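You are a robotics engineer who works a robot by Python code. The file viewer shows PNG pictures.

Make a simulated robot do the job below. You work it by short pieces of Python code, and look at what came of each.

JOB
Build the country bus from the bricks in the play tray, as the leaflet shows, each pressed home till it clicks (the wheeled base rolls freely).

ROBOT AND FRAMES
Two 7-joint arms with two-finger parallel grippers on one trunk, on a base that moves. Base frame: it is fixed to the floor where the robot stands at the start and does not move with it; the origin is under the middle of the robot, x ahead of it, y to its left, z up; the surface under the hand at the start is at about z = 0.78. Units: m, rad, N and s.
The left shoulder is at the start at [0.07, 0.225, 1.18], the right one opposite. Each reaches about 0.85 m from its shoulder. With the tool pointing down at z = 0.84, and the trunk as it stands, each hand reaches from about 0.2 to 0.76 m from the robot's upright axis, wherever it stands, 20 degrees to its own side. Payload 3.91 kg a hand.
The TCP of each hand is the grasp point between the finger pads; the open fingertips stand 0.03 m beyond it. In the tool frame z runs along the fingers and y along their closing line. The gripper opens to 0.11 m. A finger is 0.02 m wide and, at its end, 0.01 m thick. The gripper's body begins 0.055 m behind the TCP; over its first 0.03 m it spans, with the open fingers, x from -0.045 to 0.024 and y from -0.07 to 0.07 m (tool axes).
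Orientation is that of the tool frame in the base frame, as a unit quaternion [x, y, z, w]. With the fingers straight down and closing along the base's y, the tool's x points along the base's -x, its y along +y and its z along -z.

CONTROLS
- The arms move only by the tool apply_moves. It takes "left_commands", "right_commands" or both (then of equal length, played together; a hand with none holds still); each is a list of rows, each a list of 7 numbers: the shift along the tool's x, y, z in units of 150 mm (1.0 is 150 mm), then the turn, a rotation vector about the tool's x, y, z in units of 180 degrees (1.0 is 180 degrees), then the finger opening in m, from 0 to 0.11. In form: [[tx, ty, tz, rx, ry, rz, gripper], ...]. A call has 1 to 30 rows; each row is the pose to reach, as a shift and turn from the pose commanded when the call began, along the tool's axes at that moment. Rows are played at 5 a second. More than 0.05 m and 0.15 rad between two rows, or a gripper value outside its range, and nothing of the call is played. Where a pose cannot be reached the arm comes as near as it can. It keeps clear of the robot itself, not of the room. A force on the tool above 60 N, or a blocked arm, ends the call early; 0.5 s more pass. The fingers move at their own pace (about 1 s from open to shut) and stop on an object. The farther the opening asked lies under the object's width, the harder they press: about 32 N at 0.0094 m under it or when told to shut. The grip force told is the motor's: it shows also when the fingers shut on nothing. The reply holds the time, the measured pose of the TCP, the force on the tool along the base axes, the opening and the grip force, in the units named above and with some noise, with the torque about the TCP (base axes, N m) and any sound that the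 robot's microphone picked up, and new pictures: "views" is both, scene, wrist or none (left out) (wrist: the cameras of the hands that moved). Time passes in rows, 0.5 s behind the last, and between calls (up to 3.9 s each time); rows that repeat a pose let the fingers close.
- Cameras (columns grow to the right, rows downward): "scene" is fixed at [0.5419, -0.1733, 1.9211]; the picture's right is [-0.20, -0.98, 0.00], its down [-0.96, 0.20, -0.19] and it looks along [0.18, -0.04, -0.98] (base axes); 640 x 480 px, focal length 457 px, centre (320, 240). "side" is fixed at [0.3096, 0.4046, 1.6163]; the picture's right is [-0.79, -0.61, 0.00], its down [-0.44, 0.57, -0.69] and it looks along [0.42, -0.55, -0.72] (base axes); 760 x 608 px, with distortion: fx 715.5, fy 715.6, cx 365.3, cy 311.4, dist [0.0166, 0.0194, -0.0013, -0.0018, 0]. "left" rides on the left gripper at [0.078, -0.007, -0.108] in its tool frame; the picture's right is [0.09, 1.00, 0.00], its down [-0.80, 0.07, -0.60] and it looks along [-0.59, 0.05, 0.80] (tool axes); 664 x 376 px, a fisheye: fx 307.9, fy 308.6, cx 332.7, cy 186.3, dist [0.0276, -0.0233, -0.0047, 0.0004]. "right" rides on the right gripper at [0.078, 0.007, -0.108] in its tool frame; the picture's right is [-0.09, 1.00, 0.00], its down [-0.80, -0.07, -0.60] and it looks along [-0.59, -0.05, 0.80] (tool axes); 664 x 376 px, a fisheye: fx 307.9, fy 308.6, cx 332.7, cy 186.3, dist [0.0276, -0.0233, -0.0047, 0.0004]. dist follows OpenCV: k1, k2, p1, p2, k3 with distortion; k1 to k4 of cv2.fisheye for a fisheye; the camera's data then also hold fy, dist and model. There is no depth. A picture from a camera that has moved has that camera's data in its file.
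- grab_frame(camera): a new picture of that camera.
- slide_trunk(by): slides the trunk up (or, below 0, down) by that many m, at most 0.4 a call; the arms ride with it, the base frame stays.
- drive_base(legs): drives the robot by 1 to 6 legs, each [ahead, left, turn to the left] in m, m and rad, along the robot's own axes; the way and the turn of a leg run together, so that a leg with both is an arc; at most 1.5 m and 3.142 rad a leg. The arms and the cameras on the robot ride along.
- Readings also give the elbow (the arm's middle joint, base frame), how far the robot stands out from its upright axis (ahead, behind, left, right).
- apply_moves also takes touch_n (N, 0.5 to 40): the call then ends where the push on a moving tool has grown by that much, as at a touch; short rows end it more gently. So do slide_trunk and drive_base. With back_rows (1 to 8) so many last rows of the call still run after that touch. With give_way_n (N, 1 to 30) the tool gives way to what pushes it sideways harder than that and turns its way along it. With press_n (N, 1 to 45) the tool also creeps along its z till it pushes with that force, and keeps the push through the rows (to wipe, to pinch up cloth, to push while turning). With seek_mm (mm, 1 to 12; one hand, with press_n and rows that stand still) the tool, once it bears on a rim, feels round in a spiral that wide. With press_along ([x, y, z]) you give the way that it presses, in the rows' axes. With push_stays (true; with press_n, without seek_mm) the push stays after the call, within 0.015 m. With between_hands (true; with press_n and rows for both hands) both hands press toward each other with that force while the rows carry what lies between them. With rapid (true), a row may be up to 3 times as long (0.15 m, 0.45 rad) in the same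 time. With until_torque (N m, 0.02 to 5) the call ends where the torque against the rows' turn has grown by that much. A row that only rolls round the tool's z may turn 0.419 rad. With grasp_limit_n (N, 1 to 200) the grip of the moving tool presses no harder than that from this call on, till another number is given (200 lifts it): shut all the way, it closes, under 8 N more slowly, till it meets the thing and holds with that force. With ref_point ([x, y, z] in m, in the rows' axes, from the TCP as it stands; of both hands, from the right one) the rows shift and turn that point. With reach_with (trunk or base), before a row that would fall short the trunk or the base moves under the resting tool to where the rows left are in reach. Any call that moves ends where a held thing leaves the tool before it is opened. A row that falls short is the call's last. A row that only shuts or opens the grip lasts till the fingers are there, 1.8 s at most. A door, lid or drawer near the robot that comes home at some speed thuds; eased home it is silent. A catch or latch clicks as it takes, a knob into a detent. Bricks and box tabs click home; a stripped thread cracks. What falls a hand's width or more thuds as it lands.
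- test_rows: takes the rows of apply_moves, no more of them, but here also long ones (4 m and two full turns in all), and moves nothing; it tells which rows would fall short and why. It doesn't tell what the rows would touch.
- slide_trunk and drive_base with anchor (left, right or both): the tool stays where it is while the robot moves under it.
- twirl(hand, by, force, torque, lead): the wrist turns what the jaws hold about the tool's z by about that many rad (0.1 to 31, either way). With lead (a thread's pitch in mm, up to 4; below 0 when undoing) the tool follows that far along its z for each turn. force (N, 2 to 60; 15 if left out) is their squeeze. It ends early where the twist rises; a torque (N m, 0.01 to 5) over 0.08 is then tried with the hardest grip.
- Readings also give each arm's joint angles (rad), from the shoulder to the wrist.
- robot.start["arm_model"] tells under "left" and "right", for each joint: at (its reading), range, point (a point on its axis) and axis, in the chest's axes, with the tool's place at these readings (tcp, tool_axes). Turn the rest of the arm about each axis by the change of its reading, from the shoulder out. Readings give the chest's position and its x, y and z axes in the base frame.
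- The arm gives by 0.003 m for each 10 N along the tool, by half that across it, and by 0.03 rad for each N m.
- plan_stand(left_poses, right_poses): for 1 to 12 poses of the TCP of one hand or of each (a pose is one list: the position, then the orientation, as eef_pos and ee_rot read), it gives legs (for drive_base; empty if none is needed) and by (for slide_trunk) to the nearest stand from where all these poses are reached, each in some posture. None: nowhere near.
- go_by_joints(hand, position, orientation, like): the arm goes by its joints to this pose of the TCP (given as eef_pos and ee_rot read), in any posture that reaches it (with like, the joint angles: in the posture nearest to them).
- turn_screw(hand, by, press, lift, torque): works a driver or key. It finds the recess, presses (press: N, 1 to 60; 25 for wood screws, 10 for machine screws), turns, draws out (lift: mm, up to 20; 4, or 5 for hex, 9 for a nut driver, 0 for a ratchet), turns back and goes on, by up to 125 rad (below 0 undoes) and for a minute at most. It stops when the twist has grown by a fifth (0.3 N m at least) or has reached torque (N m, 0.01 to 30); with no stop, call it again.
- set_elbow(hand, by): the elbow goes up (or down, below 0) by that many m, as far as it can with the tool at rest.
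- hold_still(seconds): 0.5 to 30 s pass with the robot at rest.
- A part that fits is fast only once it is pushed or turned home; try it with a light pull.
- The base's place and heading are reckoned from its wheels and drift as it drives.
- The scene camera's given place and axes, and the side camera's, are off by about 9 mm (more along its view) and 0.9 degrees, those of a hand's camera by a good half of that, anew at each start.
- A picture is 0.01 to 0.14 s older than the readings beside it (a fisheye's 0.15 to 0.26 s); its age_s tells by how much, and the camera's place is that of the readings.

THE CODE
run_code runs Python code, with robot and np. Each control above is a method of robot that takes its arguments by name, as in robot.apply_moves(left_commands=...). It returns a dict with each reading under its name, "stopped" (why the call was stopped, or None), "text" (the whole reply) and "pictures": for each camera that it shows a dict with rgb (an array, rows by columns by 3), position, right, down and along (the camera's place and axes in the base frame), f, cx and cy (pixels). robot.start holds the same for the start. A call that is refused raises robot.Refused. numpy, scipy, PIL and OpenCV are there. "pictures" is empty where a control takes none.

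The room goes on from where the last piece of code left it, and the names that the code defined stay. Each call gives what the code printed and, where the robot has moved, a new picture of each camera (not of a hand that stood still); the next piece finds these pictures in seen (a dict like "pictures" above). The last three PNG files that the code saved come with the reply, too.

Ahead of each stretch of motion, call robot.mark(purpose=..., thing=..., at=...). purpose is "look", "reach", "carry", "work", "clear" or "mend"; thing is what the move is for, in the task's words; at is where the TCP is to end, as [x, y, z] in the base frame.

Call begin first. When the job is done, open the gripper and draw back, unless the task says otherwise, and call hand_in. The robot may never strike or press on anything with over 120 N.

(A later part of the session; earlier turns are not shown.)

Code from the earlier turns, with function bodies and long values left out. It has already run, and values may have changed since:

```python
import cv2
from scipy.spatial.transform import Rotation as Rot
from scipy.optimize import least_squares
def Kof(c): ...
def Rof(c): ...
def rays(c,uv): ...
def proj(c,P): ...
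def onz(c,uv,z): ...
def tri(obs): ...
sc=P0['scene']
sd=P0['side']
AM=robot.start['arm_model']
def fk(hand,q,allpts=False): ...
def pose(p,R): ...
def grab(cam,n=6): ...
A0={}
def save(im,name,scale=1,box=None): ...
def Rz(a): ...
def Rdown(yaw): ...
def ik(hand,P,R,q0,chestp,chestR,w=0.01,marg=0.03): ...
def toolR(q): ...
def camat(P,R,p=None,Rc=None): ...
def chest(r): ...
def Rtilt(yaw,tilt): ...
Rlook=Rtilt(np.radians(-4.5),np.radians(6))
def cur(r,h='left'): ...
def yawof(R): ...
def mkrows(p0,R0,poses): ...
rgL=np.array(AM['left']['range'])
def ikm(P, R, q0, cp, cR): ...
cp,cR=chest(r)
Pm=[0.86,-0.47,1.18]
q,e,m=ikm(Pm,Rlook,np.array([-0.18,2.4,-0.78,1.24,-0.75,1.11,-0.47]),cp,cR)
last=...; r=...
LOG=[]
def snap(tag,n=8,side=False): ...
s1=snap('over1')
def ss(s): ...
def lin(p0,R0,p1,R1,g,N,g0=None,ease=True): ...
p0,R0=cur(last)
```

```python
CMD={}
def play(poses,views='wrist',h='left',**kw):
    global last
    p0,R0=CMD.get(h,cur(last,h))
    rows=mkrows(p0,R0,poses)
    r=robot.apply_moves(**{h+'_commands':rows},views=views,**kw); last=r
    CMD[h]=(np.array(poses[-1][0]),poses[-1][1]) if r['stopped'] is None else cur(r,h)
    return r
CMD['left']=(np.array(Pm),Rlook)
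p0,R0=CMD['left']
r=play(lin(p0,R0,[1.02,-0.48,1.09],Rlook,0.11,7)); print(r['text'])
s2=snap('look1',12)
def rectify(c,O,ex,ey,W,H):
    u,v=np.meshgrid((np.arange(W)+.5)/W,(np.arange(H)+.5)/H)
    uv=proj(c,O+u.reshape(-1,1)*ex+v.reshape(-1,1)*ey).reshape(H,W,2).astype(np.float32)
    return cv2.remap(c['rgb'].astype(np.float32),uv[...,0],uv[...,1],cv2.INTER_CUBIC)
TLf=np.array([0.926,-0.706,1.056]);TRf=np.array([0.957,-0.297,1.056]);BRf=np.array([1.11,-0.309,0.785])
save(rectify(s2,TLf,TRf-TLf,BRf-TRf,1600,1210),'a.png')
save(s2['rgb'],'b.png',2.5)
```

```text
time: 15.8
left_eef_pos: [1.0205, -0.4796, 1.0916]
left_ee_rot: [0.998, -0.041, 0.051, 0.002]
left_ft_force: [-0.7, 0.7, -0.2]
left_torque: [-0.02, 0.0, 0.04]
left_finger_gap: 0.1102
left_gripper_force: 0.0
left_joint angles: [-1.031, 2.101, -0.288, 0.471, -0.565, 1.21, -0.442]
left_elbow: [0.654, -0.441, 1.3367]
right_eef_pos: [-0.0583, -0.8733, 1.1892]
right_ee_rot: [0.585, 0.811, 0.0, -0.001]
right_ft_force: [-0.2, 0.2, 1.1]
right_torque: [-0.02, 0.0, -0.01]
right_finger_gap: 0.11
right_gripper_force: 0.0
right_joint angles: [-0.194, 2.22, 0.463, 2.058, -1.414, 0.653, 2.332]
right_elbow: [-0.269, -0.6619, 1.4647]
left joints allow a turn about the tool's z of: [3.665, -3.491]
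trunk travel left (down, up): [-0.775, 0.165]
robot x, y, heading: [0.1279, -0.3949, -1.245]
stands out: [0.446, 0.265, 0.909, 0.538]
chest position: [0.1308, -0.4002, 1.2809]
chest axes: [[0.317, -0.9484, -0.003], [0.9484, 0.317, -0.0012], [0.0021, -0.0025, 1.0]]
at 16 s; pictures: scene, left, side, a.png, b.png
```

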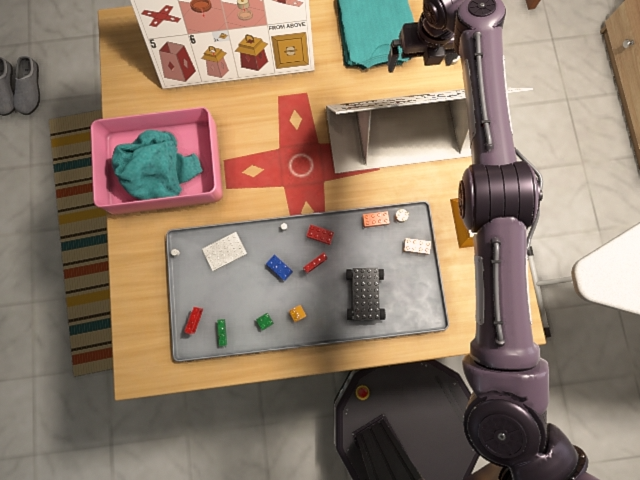

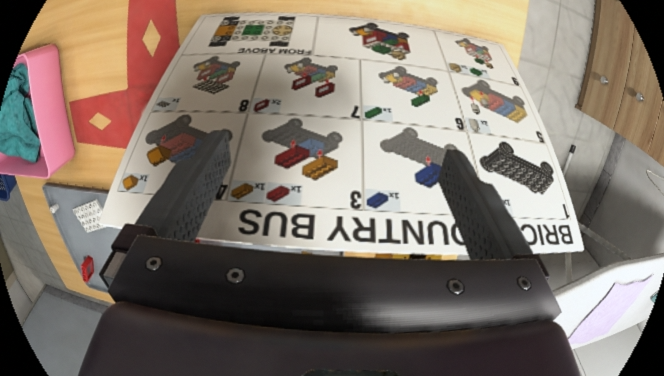

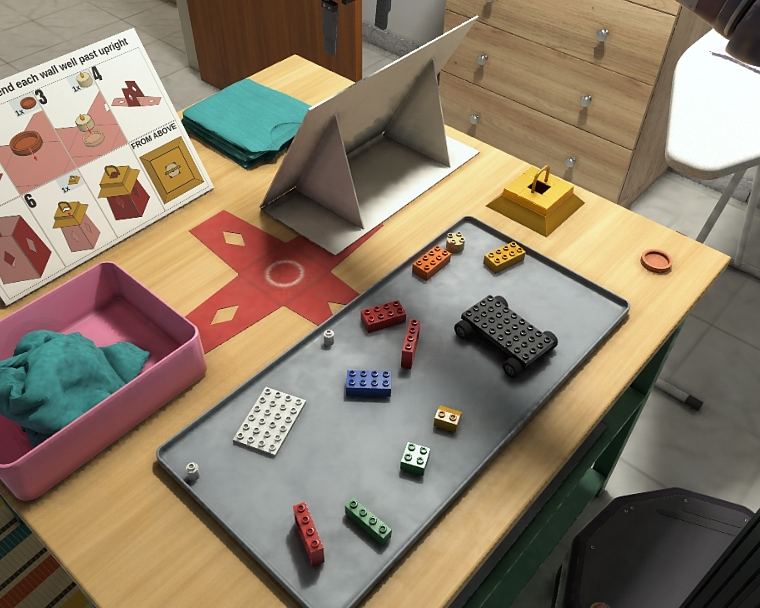

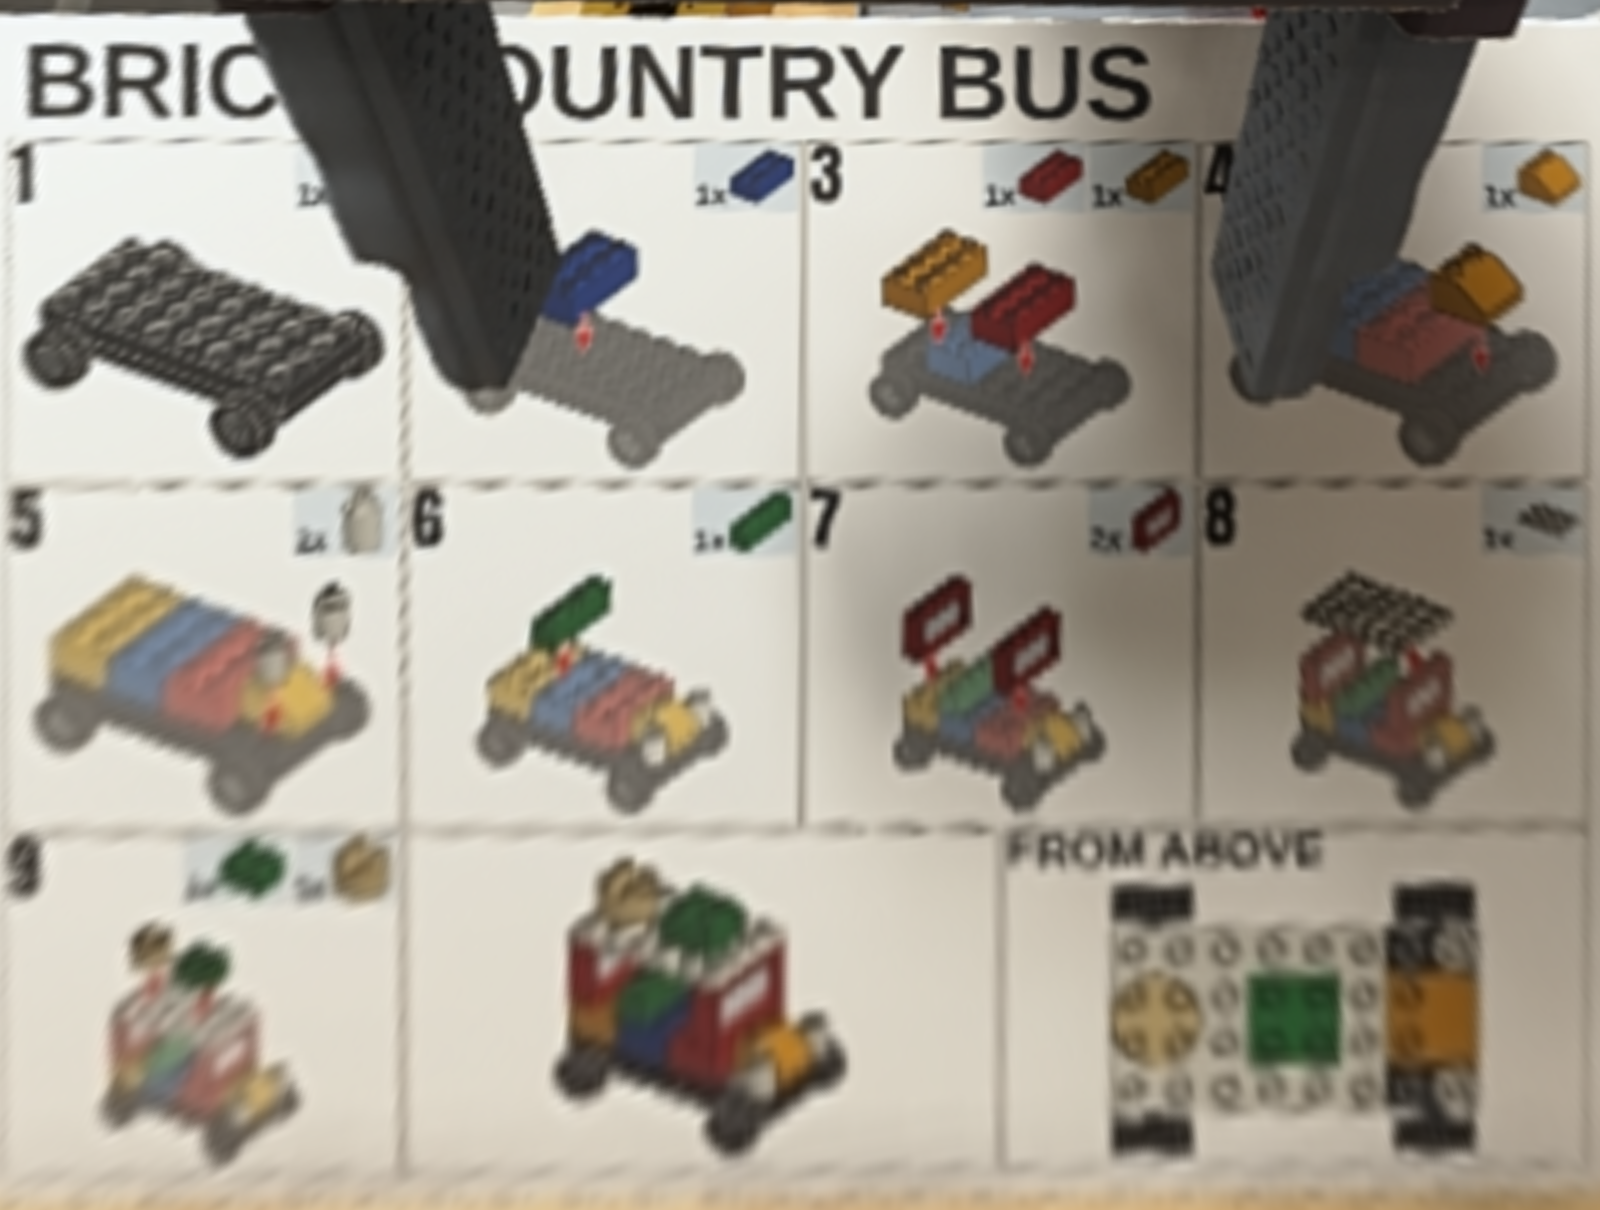

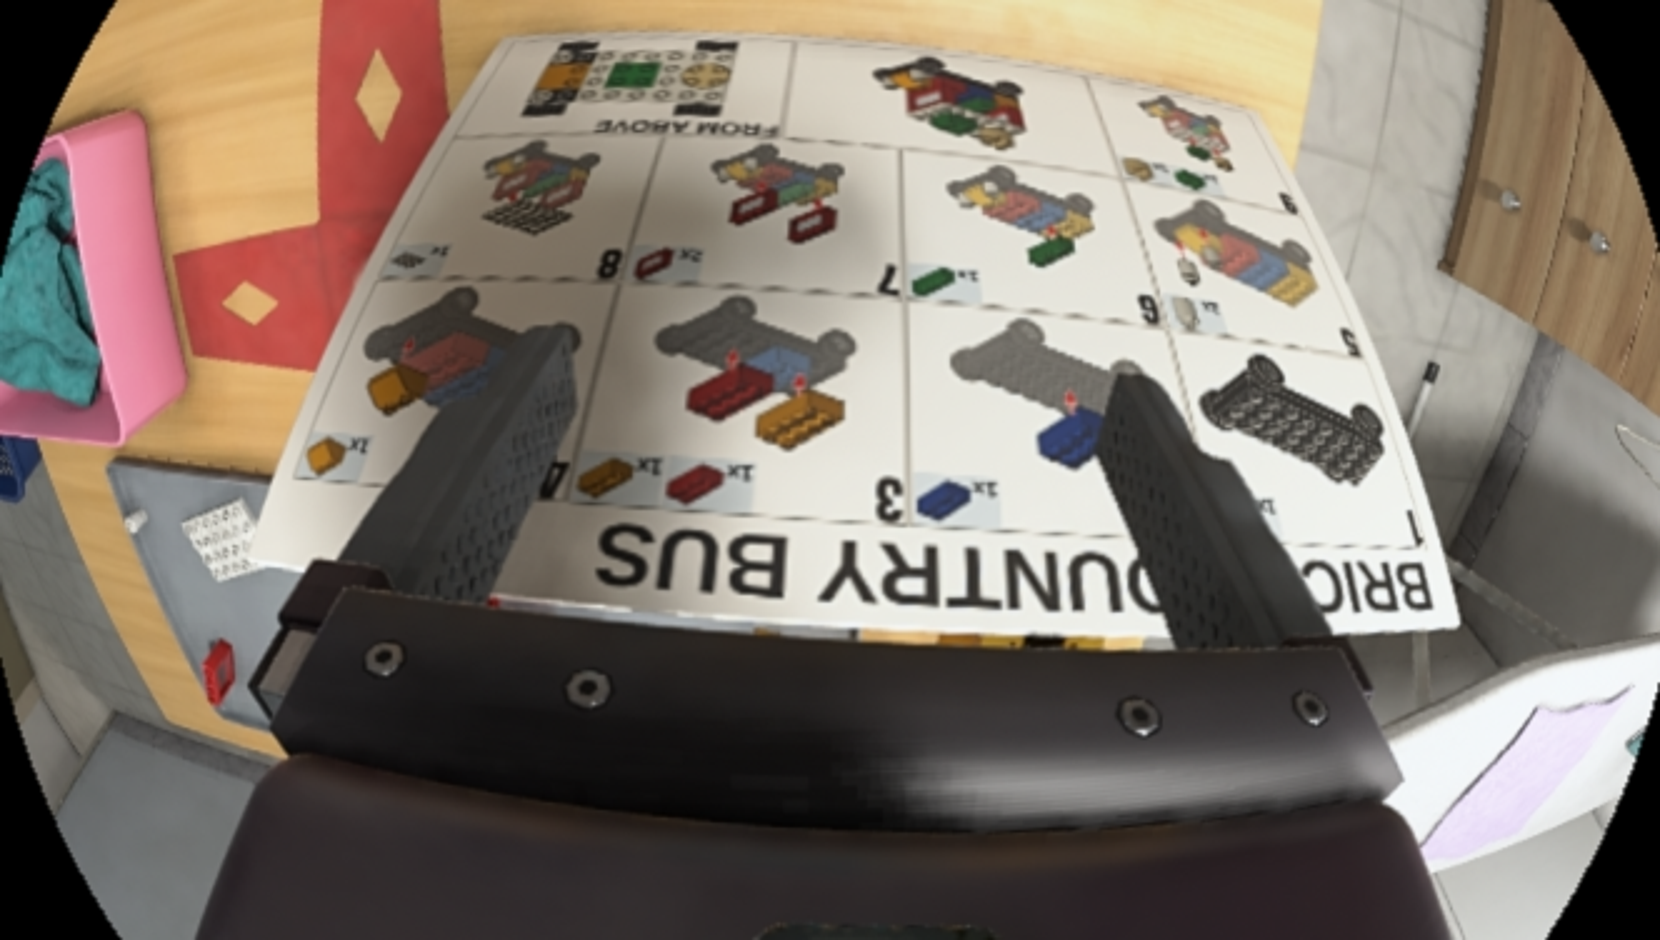

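```python
s2=snap('look1b',30)
img=s2['rgb']; sh=img+1.0*(img-cv2.GaussianBlur(img,(0,0),1.0))
c2=dict(s2); c2['rgb']=sh
big=rectify(c2,TLf,TRf-TLf,BRf-TRf,3200,2420)
def norm(a):
    w=np.percentile(a.reshape(-1,3),90,axis=0); return np.clip(a/w*235,0,255)
def panel(x0,y0,x1,y1): return norm(big[2*y0:2*y1,2*x0:2*x1])
save(np.hstack([panel(420,490,800,830),panel(810,490,1190,830)]),'a.png',1.1)
save(np.hstack([panel(500,835,900,1175),panel(1080,835,1500,1175)]),'b.png',1.0)
save(np.vstack([np.hstack([panel(810,145,1190,485),panel(1205,145,1585,485)]),np.hstack([panel(15,490,395,830),panel(1205,490,1585,830)])]),'c.png',1.0)
```

```text
at 16 s; pictures: a.png, b.png, c.png
```

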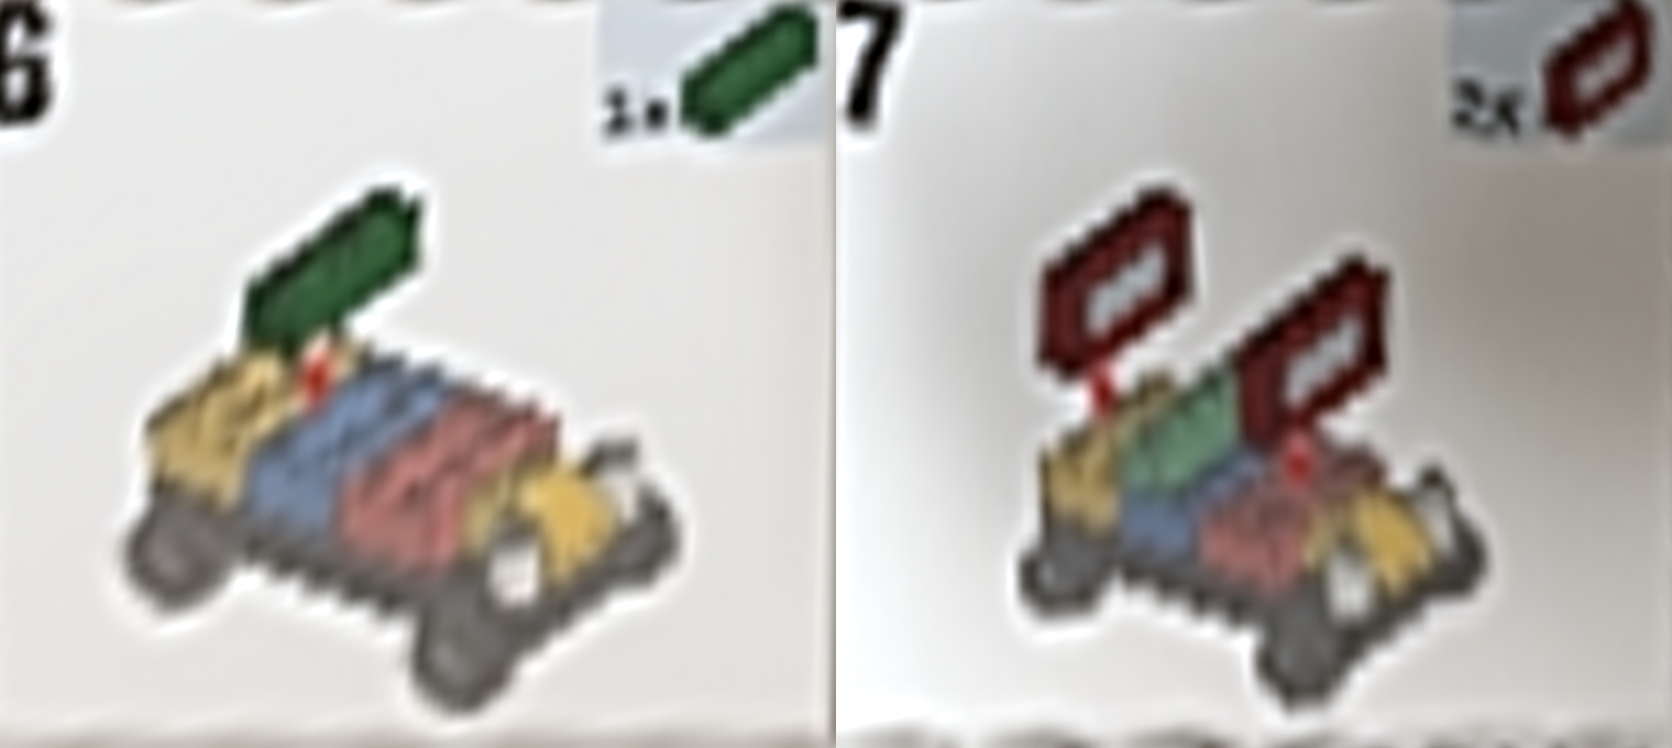

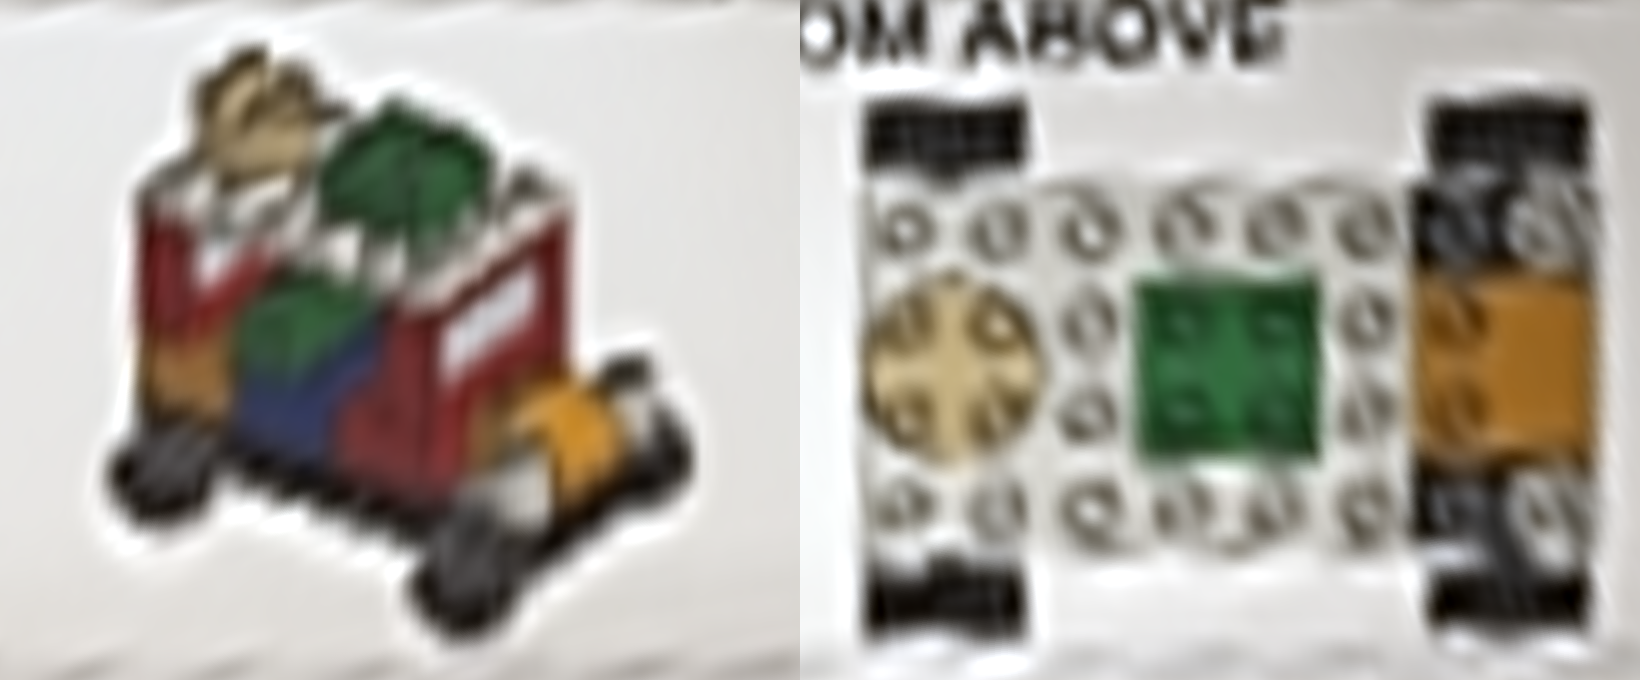

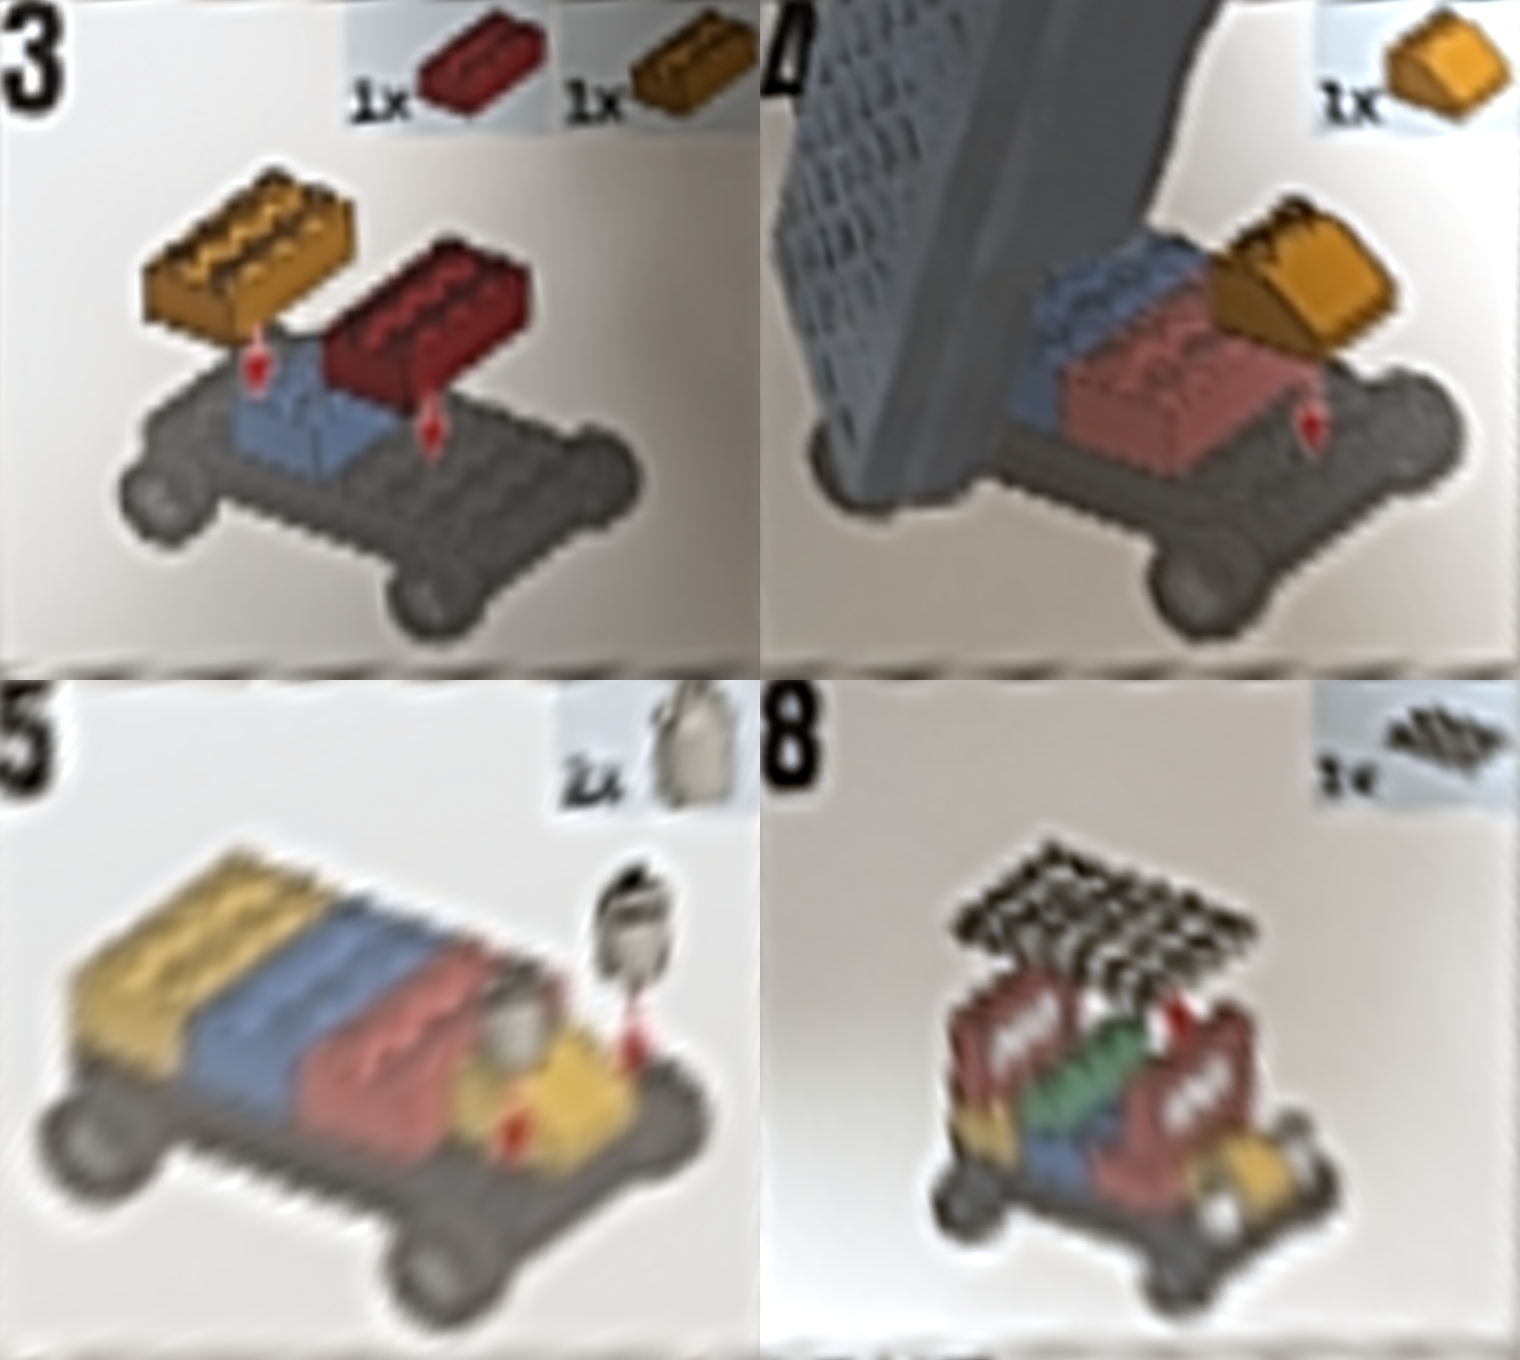

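```python
sd=A0['side']; sc=A0['scene']
def S(x,y): return (x/3.5+150-0.5+0.5/3.5, y/3.5+200-0.5+0.5/3.5)
def C(x,y): return (x/5+155-0.5+0.1, y/5+190-0.5+0.1)
# stud-top centres in the side view (first, last along the long axis)
side_studs={
 'blue':[S(709,606),S(827,608),S(707,636),S(826,638)],
 'red':[S(760,390),S(861,361),S(775,416),S(876,385)],
 'yellow':[S(1194,190),S(1271,153),S(1216,209),S(1294,173)],
 'orange':[S(942,217),S(1006,167),S(968,234),S(1032,183)],
 'slope':[S(1020,748),S(1061,760)],
 'g14':[S(712,1061),S(816,1150)],
 'win1':[S(926,427),S(904,511)],
 'win2':[S(528,1075),S(577,1200)],
 'plate':[S(412,668),S(315,823),S(520,705),S(428,864)],
 'g22':[S(915,864),S(957,875),S(903,900),S(946,911)],
 'tan':[S(1050,122),S(1081,117),S(1062,144),S(1093,136)],
 'w1':[S(626,460)],'w2':[S(147,928)],
 'base':[S(1115,395),S(1315,546),S(1191,341),S(1391,488)]}
zt={'plate':0.80,'win1':0.832,'win2':0.832,'base':0.825}
B0={}
for k,v in side_studs.items():
    P=onz(sd,v,zt.get(k,0.813)); c=P.mean(0)
    d=(P[1]-P[0]) if len(P)>1 else np.array([1,0,0.])
    B0[k]=(c,np.arctan2(d[1],d[0])); print(k,c,round(np.degrees(B0[k][1]),1),round(np.linalg.norm(d),4))
print(tri([(sd,S(626,460)),(sc,C(645,180))]),tri([(sd,S(147,928)),(sc,C(96,310))]))
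print(tri([(sd,S(1115,395)),(sc,C(1007,403))]),tri([(sd,S(1315,546)),(sc,C(1012,630))]))
print(tri([(sd,S(408,654)),(sc,C(406,208))]),tri([(sd,S(291,838)),(sc,C(236,296))]))
save(s1['rgb'],'a.png',5,(40,85,370,260))
```

```text
blue [ 0.6969 -0.1027  0.813 ] -143.4 0.0484
red [ 0.7598 -0.2214  0.813 ] -120.5 0.0488
yellow [ 0.6803 -0.458   0.813 ] -108.7 0.049
orange [ 0.7705 -0.3708  0.813 ] -94.7 0.0488
slope [ 0.5727 -0.1161  0.813 ] -162.3 0.0166
g14 [0.5672 0.0677 0.813 ] 174.9 0.0495
win1 [ 0.6888 -0.194   0.832 ] 114.4 0.0489
win2 [0.6104 0.1283 0.832 ] 150.7 0.0492
plate [0.7684 0.0292 0.8   ] 105.8 0.0809
g22 [ 0.5719 -0.0402  0.813 ] -159.5 0.0163
tan [ 0.7668 -0.4391  0.813 ] -128.5 0.0161
w1 [ 0.7996 -0.1358  0.813 ] 0.0 1.0
w2 [0.7896 0.1503 0.813 ] 0.0 1.0
base [ 0.5877 -0.3009  0.825 ] 168.5 0.1136
(array([ 0.8013, -0.1353,  0.8129]), [np.float64(0.0016362674825955658), np.float64(0.0016362674825953533)]) (array([0.7963, 0.146 , 0.8004]), [np.float64(0.0008563581838311004), np.float64(0.0008563581838310787)])
(array([ 0.6526, -0.2872,  0.8242]), [np.float64(0.004390971363580509), np.float64(0.004390971363580664)]) (array([ 0.5444, -0.2672,  0.8199]), [np.float64(0.006624274350875251), np.float64(0.006624274350875157)])
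(array([ 0.8176, -0.013 ,  0.7883]), [np.float64(0.0011647753573138836), np.float64(0.001164775357313884)]) (array([0.7918, 0.0795, 0.7856]), [np.float64(3.321672777197297e-05), np.float64(3.3216727771921485e-05)])
at 16 s; pictures: a.png
```

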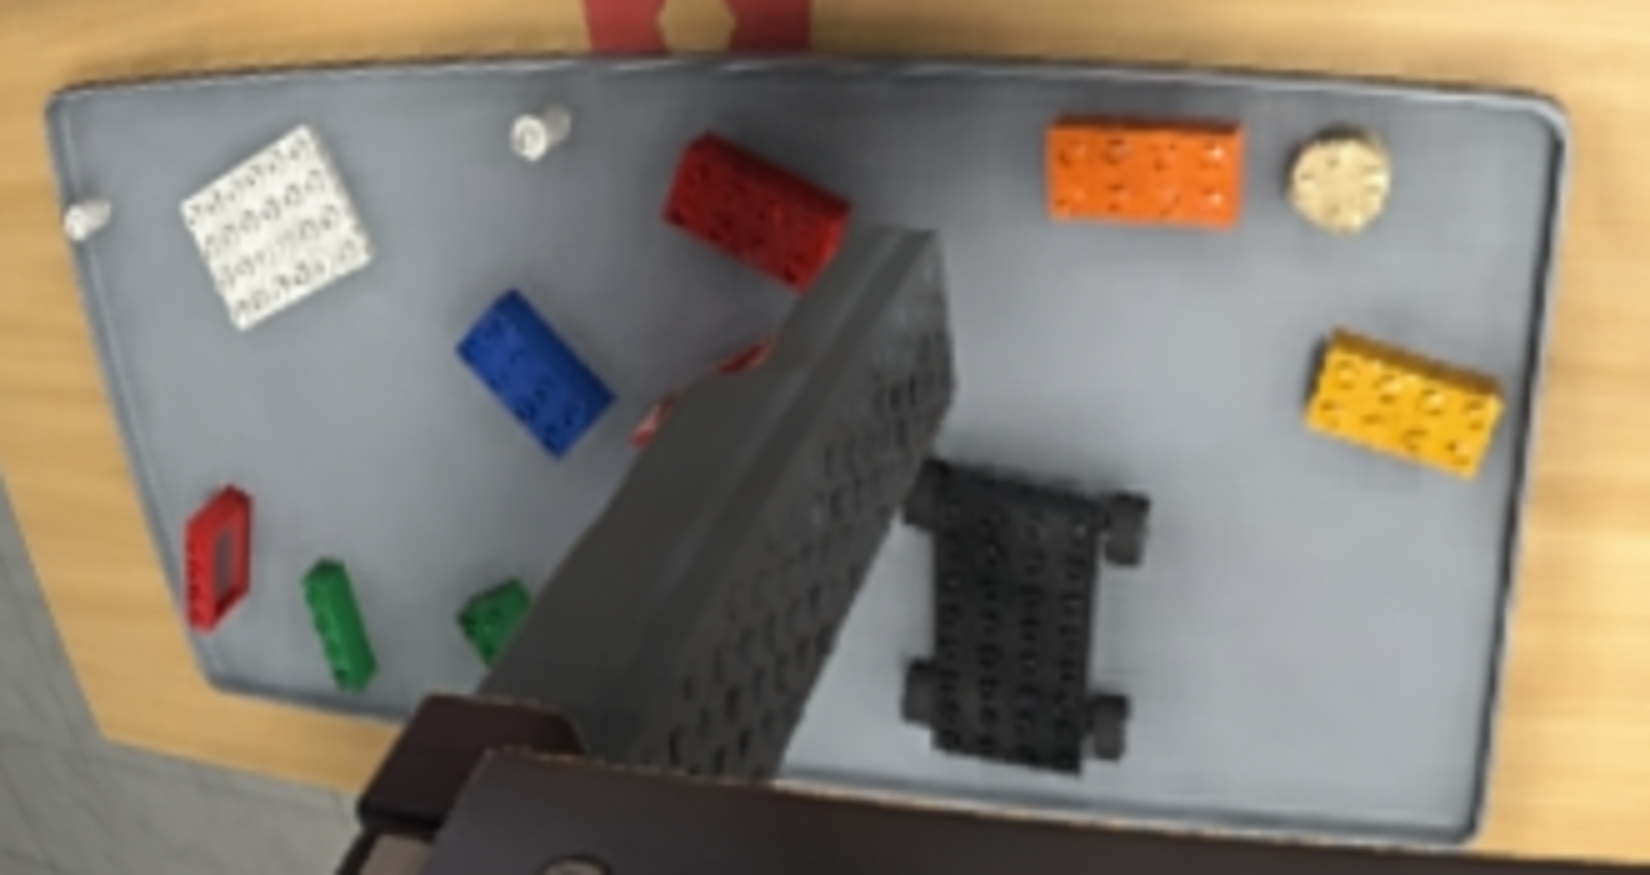

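```python
d2r=np.radians
tasks=[('blue',(0.697,-0.103,0.82),-53),('red',(0.76,-0.22,0.82),-30),('yellow',(0.68,-0.458,0.82),-19),('slope',(0.573,-0.12,0.82),-72),
('w1',(0.8,-0.136,0.82),0),('w2',(0.79,0.15,0.82),85),('g14',(0.567,0.068,0.82),85),('win1',(0.689,-0.194,0.82),24),('win2',(0.61,0.128,0.82),61),
('plate',(0.768,0.03,0.81),106),('g22',(0.572,-0.04,0.82),20),('tan',(0.767,-0.44,0.82),-38),
('lo',(0.54,-0.29,0.85),-11),('hi',(0.54,-0.29,0.97),-11),('hi90',(0.57,-0.29,0.95),79),('lo90',(0.64,-0.31,0.85),79),('lo-90',(0.64,-0.31,0.85),-101)]
for hd,zc in [(-1.245,1.28),(-0.9,1.28),(-0.6,1.28),(-0.9,1.2),(-0.6,1.2)]:
    c0=np.array([0.129,-0.40,zc]);R_=Rz(hd); out=[]
    for nm,P,yw in tasks:
        q,e,m=ikm(P,Rdown(d2r(yw)),np.array([-0.3,1.8,-0.5,1.5,-0.6,0.5,0]),c0,R_)
        out.append(f"{nm}:{m:.2f}"+(f"(!{e:.3f})" if e>0.001 else ""))
    print(hd,zc,' '.join(out))
```

```text
-1.245 1.28 blue:0.72 red:0.72 yellow:0.65 slope:0.68 w1:0.80 w2:0.09(!0.046) g14:0.25 win1:0.71 win2:0.00 plate:0.11 g22:0.50 tan:0.83 lo:0.23 hi:0.00(!0.003) hi90:0.07 lo90:0.44 lo-90:0.44
-0.9 1.28 blue:0.69 red:0.79 yellow:0.00(!0.003) slope:0.54 w1:0.85 w2:0.09(!0.019) g14:0.73 win1:0.73 win2:0.61 plate:0.89 g22:0.68 tan:0.00(!0.015) lo:0.22 hi:0.00(!0.004) hi90:0.07 lo90:0.49 lo-90:0.48
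-0.6 1.28 blue:0.37 red:0.00(!0.014) yellow:0.36 slope:0.55 w1:0.00(!0.021) w2:0.09(!0.011) g14:0.69 win1:0.46 win2:0.80 plate:0.52 g22:0.67 tan:0.00(!0.064) lo:0.35 hi:0.00 hi90:0.20 lo90:0.33 lo-90:0.07
-0.9 1.2 blue:0.46 red:0.65 yellow:0.27 slope:0.34 w1:0.68 w2:0.11(!0.003) g14:0.64 win1:0.51 win2:0.49 plate:0.72 g22:0.43 tan:0.21 lo:0.03 hi:0.00(!0.019) hi90:0.00(!0.001) lo90:0.33 lo-90:0.32
-0.6 1.2 blue:0.68 red:0.23 yellow:0.00(!0.004) slope:0.37 w1:0.20 w2:0.00(!0.013) g14:0.45 win1:0.59 win2:0.56 plate:0.41 g22:0.46 tan:0.00(!0.015) lo:0.15 hi:0.00 hi90:0.10 lo90:0.16 lo-90:0.40
at 16 s; pictures: none, as the robot has not moved
```

```python
import time,itertools
def ikbest(P,R,c0,R_):
    best=None
    for q0 in ([-0.3,1.8,-0.5,1.5,-0.6,0.5,0],[0.4,1.6,-1.2,1.4,0.3,0.5,0]):
        q,e,m=ikm(P,R,np.array(q0),c0,R_)
        sc_=m-50*max(0,e-0.0005)
        if best is None or sc_>best[0]: best=(sc_,q)
        if sc_>0.3: break
    return best
key=[t for t in tasks if t[0] in('w2','tan','hi','lo','win2','yellow','w1')]
t0=time.time();res=[]
for bx,by,hd,zc in itertools.product([0.05,0.1],[-0.2,-0.27],[-1.245,-1.0],[1.2,1.26]):
    c0=np.array([bx,by,zc]);R_=Rz(hd)
    ms=[ikbest(P,Rdown(d2r(yw)),c0,R_)[0] for nm,P,yw in key]
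    print(bx,by,hd,zc,np.round(ms,2))
    if time.time()-t0>100: break
print([k[0] for k in key],time.time()-t0)
```

```text
0.05 -0.2 -1.245 1.2 [0.25 0.71 0.07 0.55 0.26 0.26 0.13]
0.05 -0.2 -1.245 1.26 [0.36 0.88 0.24 0.63 0.36 0.38 0.18]
0.05 -0.2 -1.0 1.2 [0.28 0.28 0.79 0.48 0.31 0.38 0.25]
0.05 -0.2 -1.0 1.26 [0.34 0.4  0.52 0.66 0.39 0.3  0.3 ]
0.05 -0.27 -1.245 1.2 [ 0.4   0.68 -0.33  0.25  0.24  0.2   0.07]
0.05 -0.27 -1.245 1.26 [ 0.39  0.85 -0.9   0.39  0.38  0.32  0.12]
0.05 -0.27 -1.0 1.2 [0.27 0.54 0.39 0.61 0.27 0.28 0.15]
0.05 -0.27 -1.0 1.26 [ 0.35  0.45 -0.17  0.78  0.35  0.41  0.19]
0.1 -0.2 -1.245 1.2 [ 0.24  0.6   0.25  0.52  0.25  0.13 -0.05]
0.1 -0.2 -1.245 1.26 [0.36 0.75 0.28 0.61 0.36 0.26 0.03]
0.1 -0.2 -1.0 1.2 [0.29 0.59 0.7  0.45 0.28 0.24 0.1 ]
0.1 -0.2 -1.0 1.26 [0.34 0.45 0.87 0.64 0.34 0.29 0.15]
0.1 -0.27 -1.245 1.2 [ 0.5   0.56  0.    0.26  0.39  0.06 -0.6 ]
0.1 -0.27 -1.245 1.26 [ 0.4   0.73  0.16  0.39  0.39  0.19 -0.1 ]
0.1 -0.27 -1.0 1.2 [ 0.27  0.7   0.77  0.6   0.27  0.14 -0.02]
0.1 -0.27 -1.0 1.26 [0.35 0.63 0.59 0.76 0.35 0.28 0.04]
['yellow', 'w1', 'w2', 'win2', 'tan', 'lo', 'hi'] 12.587537288665771
at 16 s; pictures: none, as the robot has not moved
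```

```python
from scipy.interpolate import PchipInterpolator, CubicSpline
def ytd(R):
    # yaw, and the residual small rotation (tool frame)
    y=yawof(R); return y,Rot.from_matrix(Rdown(y).T@R).as_rotvec()
def path(way,vmax=0.04,wmax=0.13,start=None,g0=None,nmin=2):
    """way: list of (pos, R, grip). Smooth curve through the way points, eased at both ends."""
    p0,R0=start if start is not None else CMD['left']
    g0=CMD.get('g',0.11) if g0 is None else g0
    y,res=ytd(R0); X=[np.r_[p0,y,res,g0]]
    for p,R,g in way:
        y2,res=ytd(R); y2=y+(y2-y+np.pi)%(2*np.pi)-np.pi; y=y2; X.append(np.r_[p,y,res,g])
    X=np.array(X); d=np.diff(X,axis=0)
    L=np.maximum(np.maximum(np.linalg.norm(d[:,:3],axis=1)/vmax,np.linalg.norm(d[:,3:7],axis=1)/wmax),0.3)
    T=np.r_[0,np.cumsum(L)]; f=PchipInterpolator(T,X)
    N=max(nmin,int(np.ceil(T[-1]))+1)
    while True:
        w=np.ones(N); 
        if N>=4: w[0]=0.55; w[-1]=0.35; w[-2]=0.8
        s=np.r_[0,np.cumsum(w)]/w.sum()*T[-1]; Y=f(s); dd=np.diff(Y,axis=0)
        if np.linalg.norm(dd[:,:3],axis=1).max()<0.048 and np.linalg.norm(dd[:,3:7],axis=1).max()<0.144: break
        N+=1
    return [(v[:3],Rdown(v[3])@Rot.from_rotvec(v[4:7]).as_matrix(),float(np.clip(v[7],0,0.11))) for v in Y[1:]]
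def check(poses):
    p0,R0=CMD['left']; return robot.test_rows(left_commands=mkrows(p0,R0,poses))['text']
_play=play
def play(poses,**kw):
    r=_play(poses,**kw); CMD['g']=poses[-1][2]; return r
def brief(r):
    p,R=cur(r); y,res=ytd(R)
    print('t',r['time'],'p',p,'yaw',round(np.degrees(y),2),'tilt',np.degrees(res).round(2),'F',r['left_ft_force'],'T',r['left_torque'],'gap',r['left_finger_gap'],'grip',r['left_gripper_force'],'q',r['left_joint angles'],'stopped',r['stopped'],{k:v for k,v in r.items() if 'sound' in k or 'heard' in k})
ps=path([((0.95,-0.475,1.135),Rtilt(d2r(-15),d2r(4)),0.11),((0.86,-0.467,1.12),Rtilt(d2r(-35),d2r(2)),0.10),((0.779,-0.458,0.98),Rdown(d2r(-67)),0.09)])
print(len(ps),np.array([p[0] for p in ps]),check(ps))
```

```text
11 [[ 1.0027 -0.4789  1.1067]
 [ 0.9712 -0.4766  1.1296]
 [ 0.9395 -0.4742  1.1347]
 [ 0.9058 -0.4713  1.1312]
 [ 0.8744 -0.4684  1.1245]
 [ 0.8499 -0.466   1.115 ]
 [ 0.8283 -0.4638  1.0958]
 [ 0.8089 -0.4617  1.0668]
 [ 0.7927 -0.4598  1.0298]
 [ 0.7825 -0.4585  0.9958]
 [ 0.779  -0.458   0.98  ]] every row is in reach
at 16 s; pictures: scene, side
```

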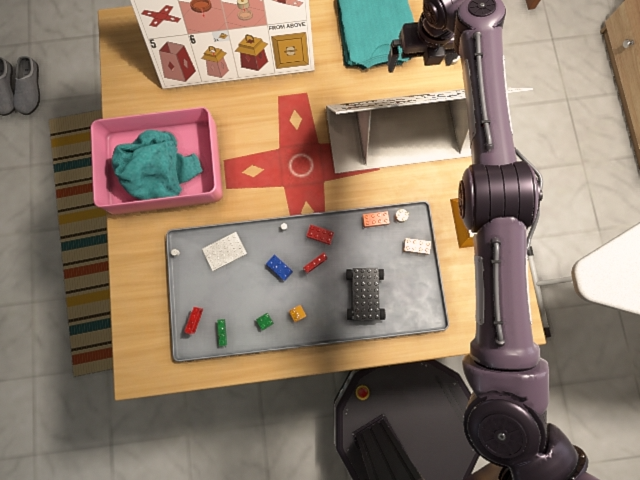

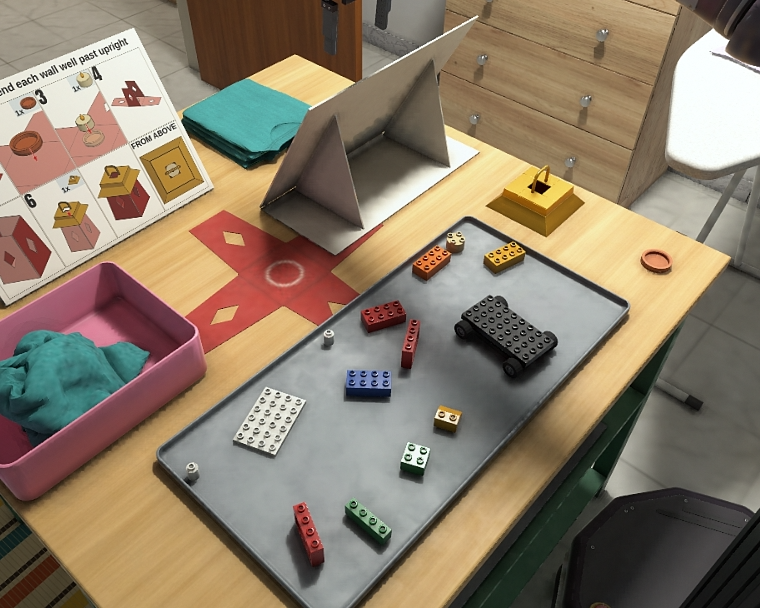

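```python
import colorsys
big0=rectify(s2,TLf,TRf-TLf,BRf-TRf,1600,1210)
for nm,(x,y),(wx,wy) in [('2x4 side',(955,285),(880,220)),('2x4 end',(900,297),(860,300)),('slope',(1492,287),(1540,240)),('pale 2x4',(75,672),(50,600)),('pale slope',(305,700),(370,620))]:
    c=big0[y-3:y+4,x-3:x+4].mean((0,1)); w=big0[wy-3:wy+4,wx-3:wx+4].mean((0,1)); c=c/w
    print(nm,c.round(2),round(colorsys.rgb_to_hsv(*c)[0]*360))
robot.mark(purpose="reach",thing="blue 2x4 brick",at=[0.697,-0.103,0.82])
r=play(ps); brief(r)
s3=snap('back',8)
r=robot.drive_base(legs=[[-0.21,0.005,0.245]]); last=r; CMD['left']=cur(r); brief(r); print(r['robot x, y, heading'])
s4=snap('blue_high',8)
save(s3['rgb'],'a.png',2.5);save(s4['rgb'],'b.png',2.5)
```

```text
2x4 side [0.64 0.44 0.18] 34
2x4 end [0.57 0.39 0.2 ] 32
slope [0.7  0.46 0.12] 35
pale 2x4 [0.74 0.65 0.47] 40
pale slope [0.93 0.78 0.44] 42
t 18.7 p [ 0.7798 -0.4583  0.9812] yaw -67.0 tilt [-0.25  0.03  0.  ] F [-0.3, -0.6, -0.4] T [0.03, 0.01, -0.03] gap 0.0952 grip 0.0 q [0.07, 2.171, -0.909, 1.803, -0.66, 0.424, -1.368] stopped None {}
t 20.9 p [ 0.6874 -0.1073  0.9817] yaw -53.39 tilt [ 0.1  0.2 -0. ] F [0.6, 1.2, -0.4] T [-0.03, 0.0, 0.01] gap 0.0895 grip 0.1 q [0.079, 2.176, -0.92, 1.815, -0.654, 0.414, -1.365] stopped None {}
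[0.0382, -0.2053, -1.013]
at 21 s; pictures: scene, right, left, side, a.png, b.png
```

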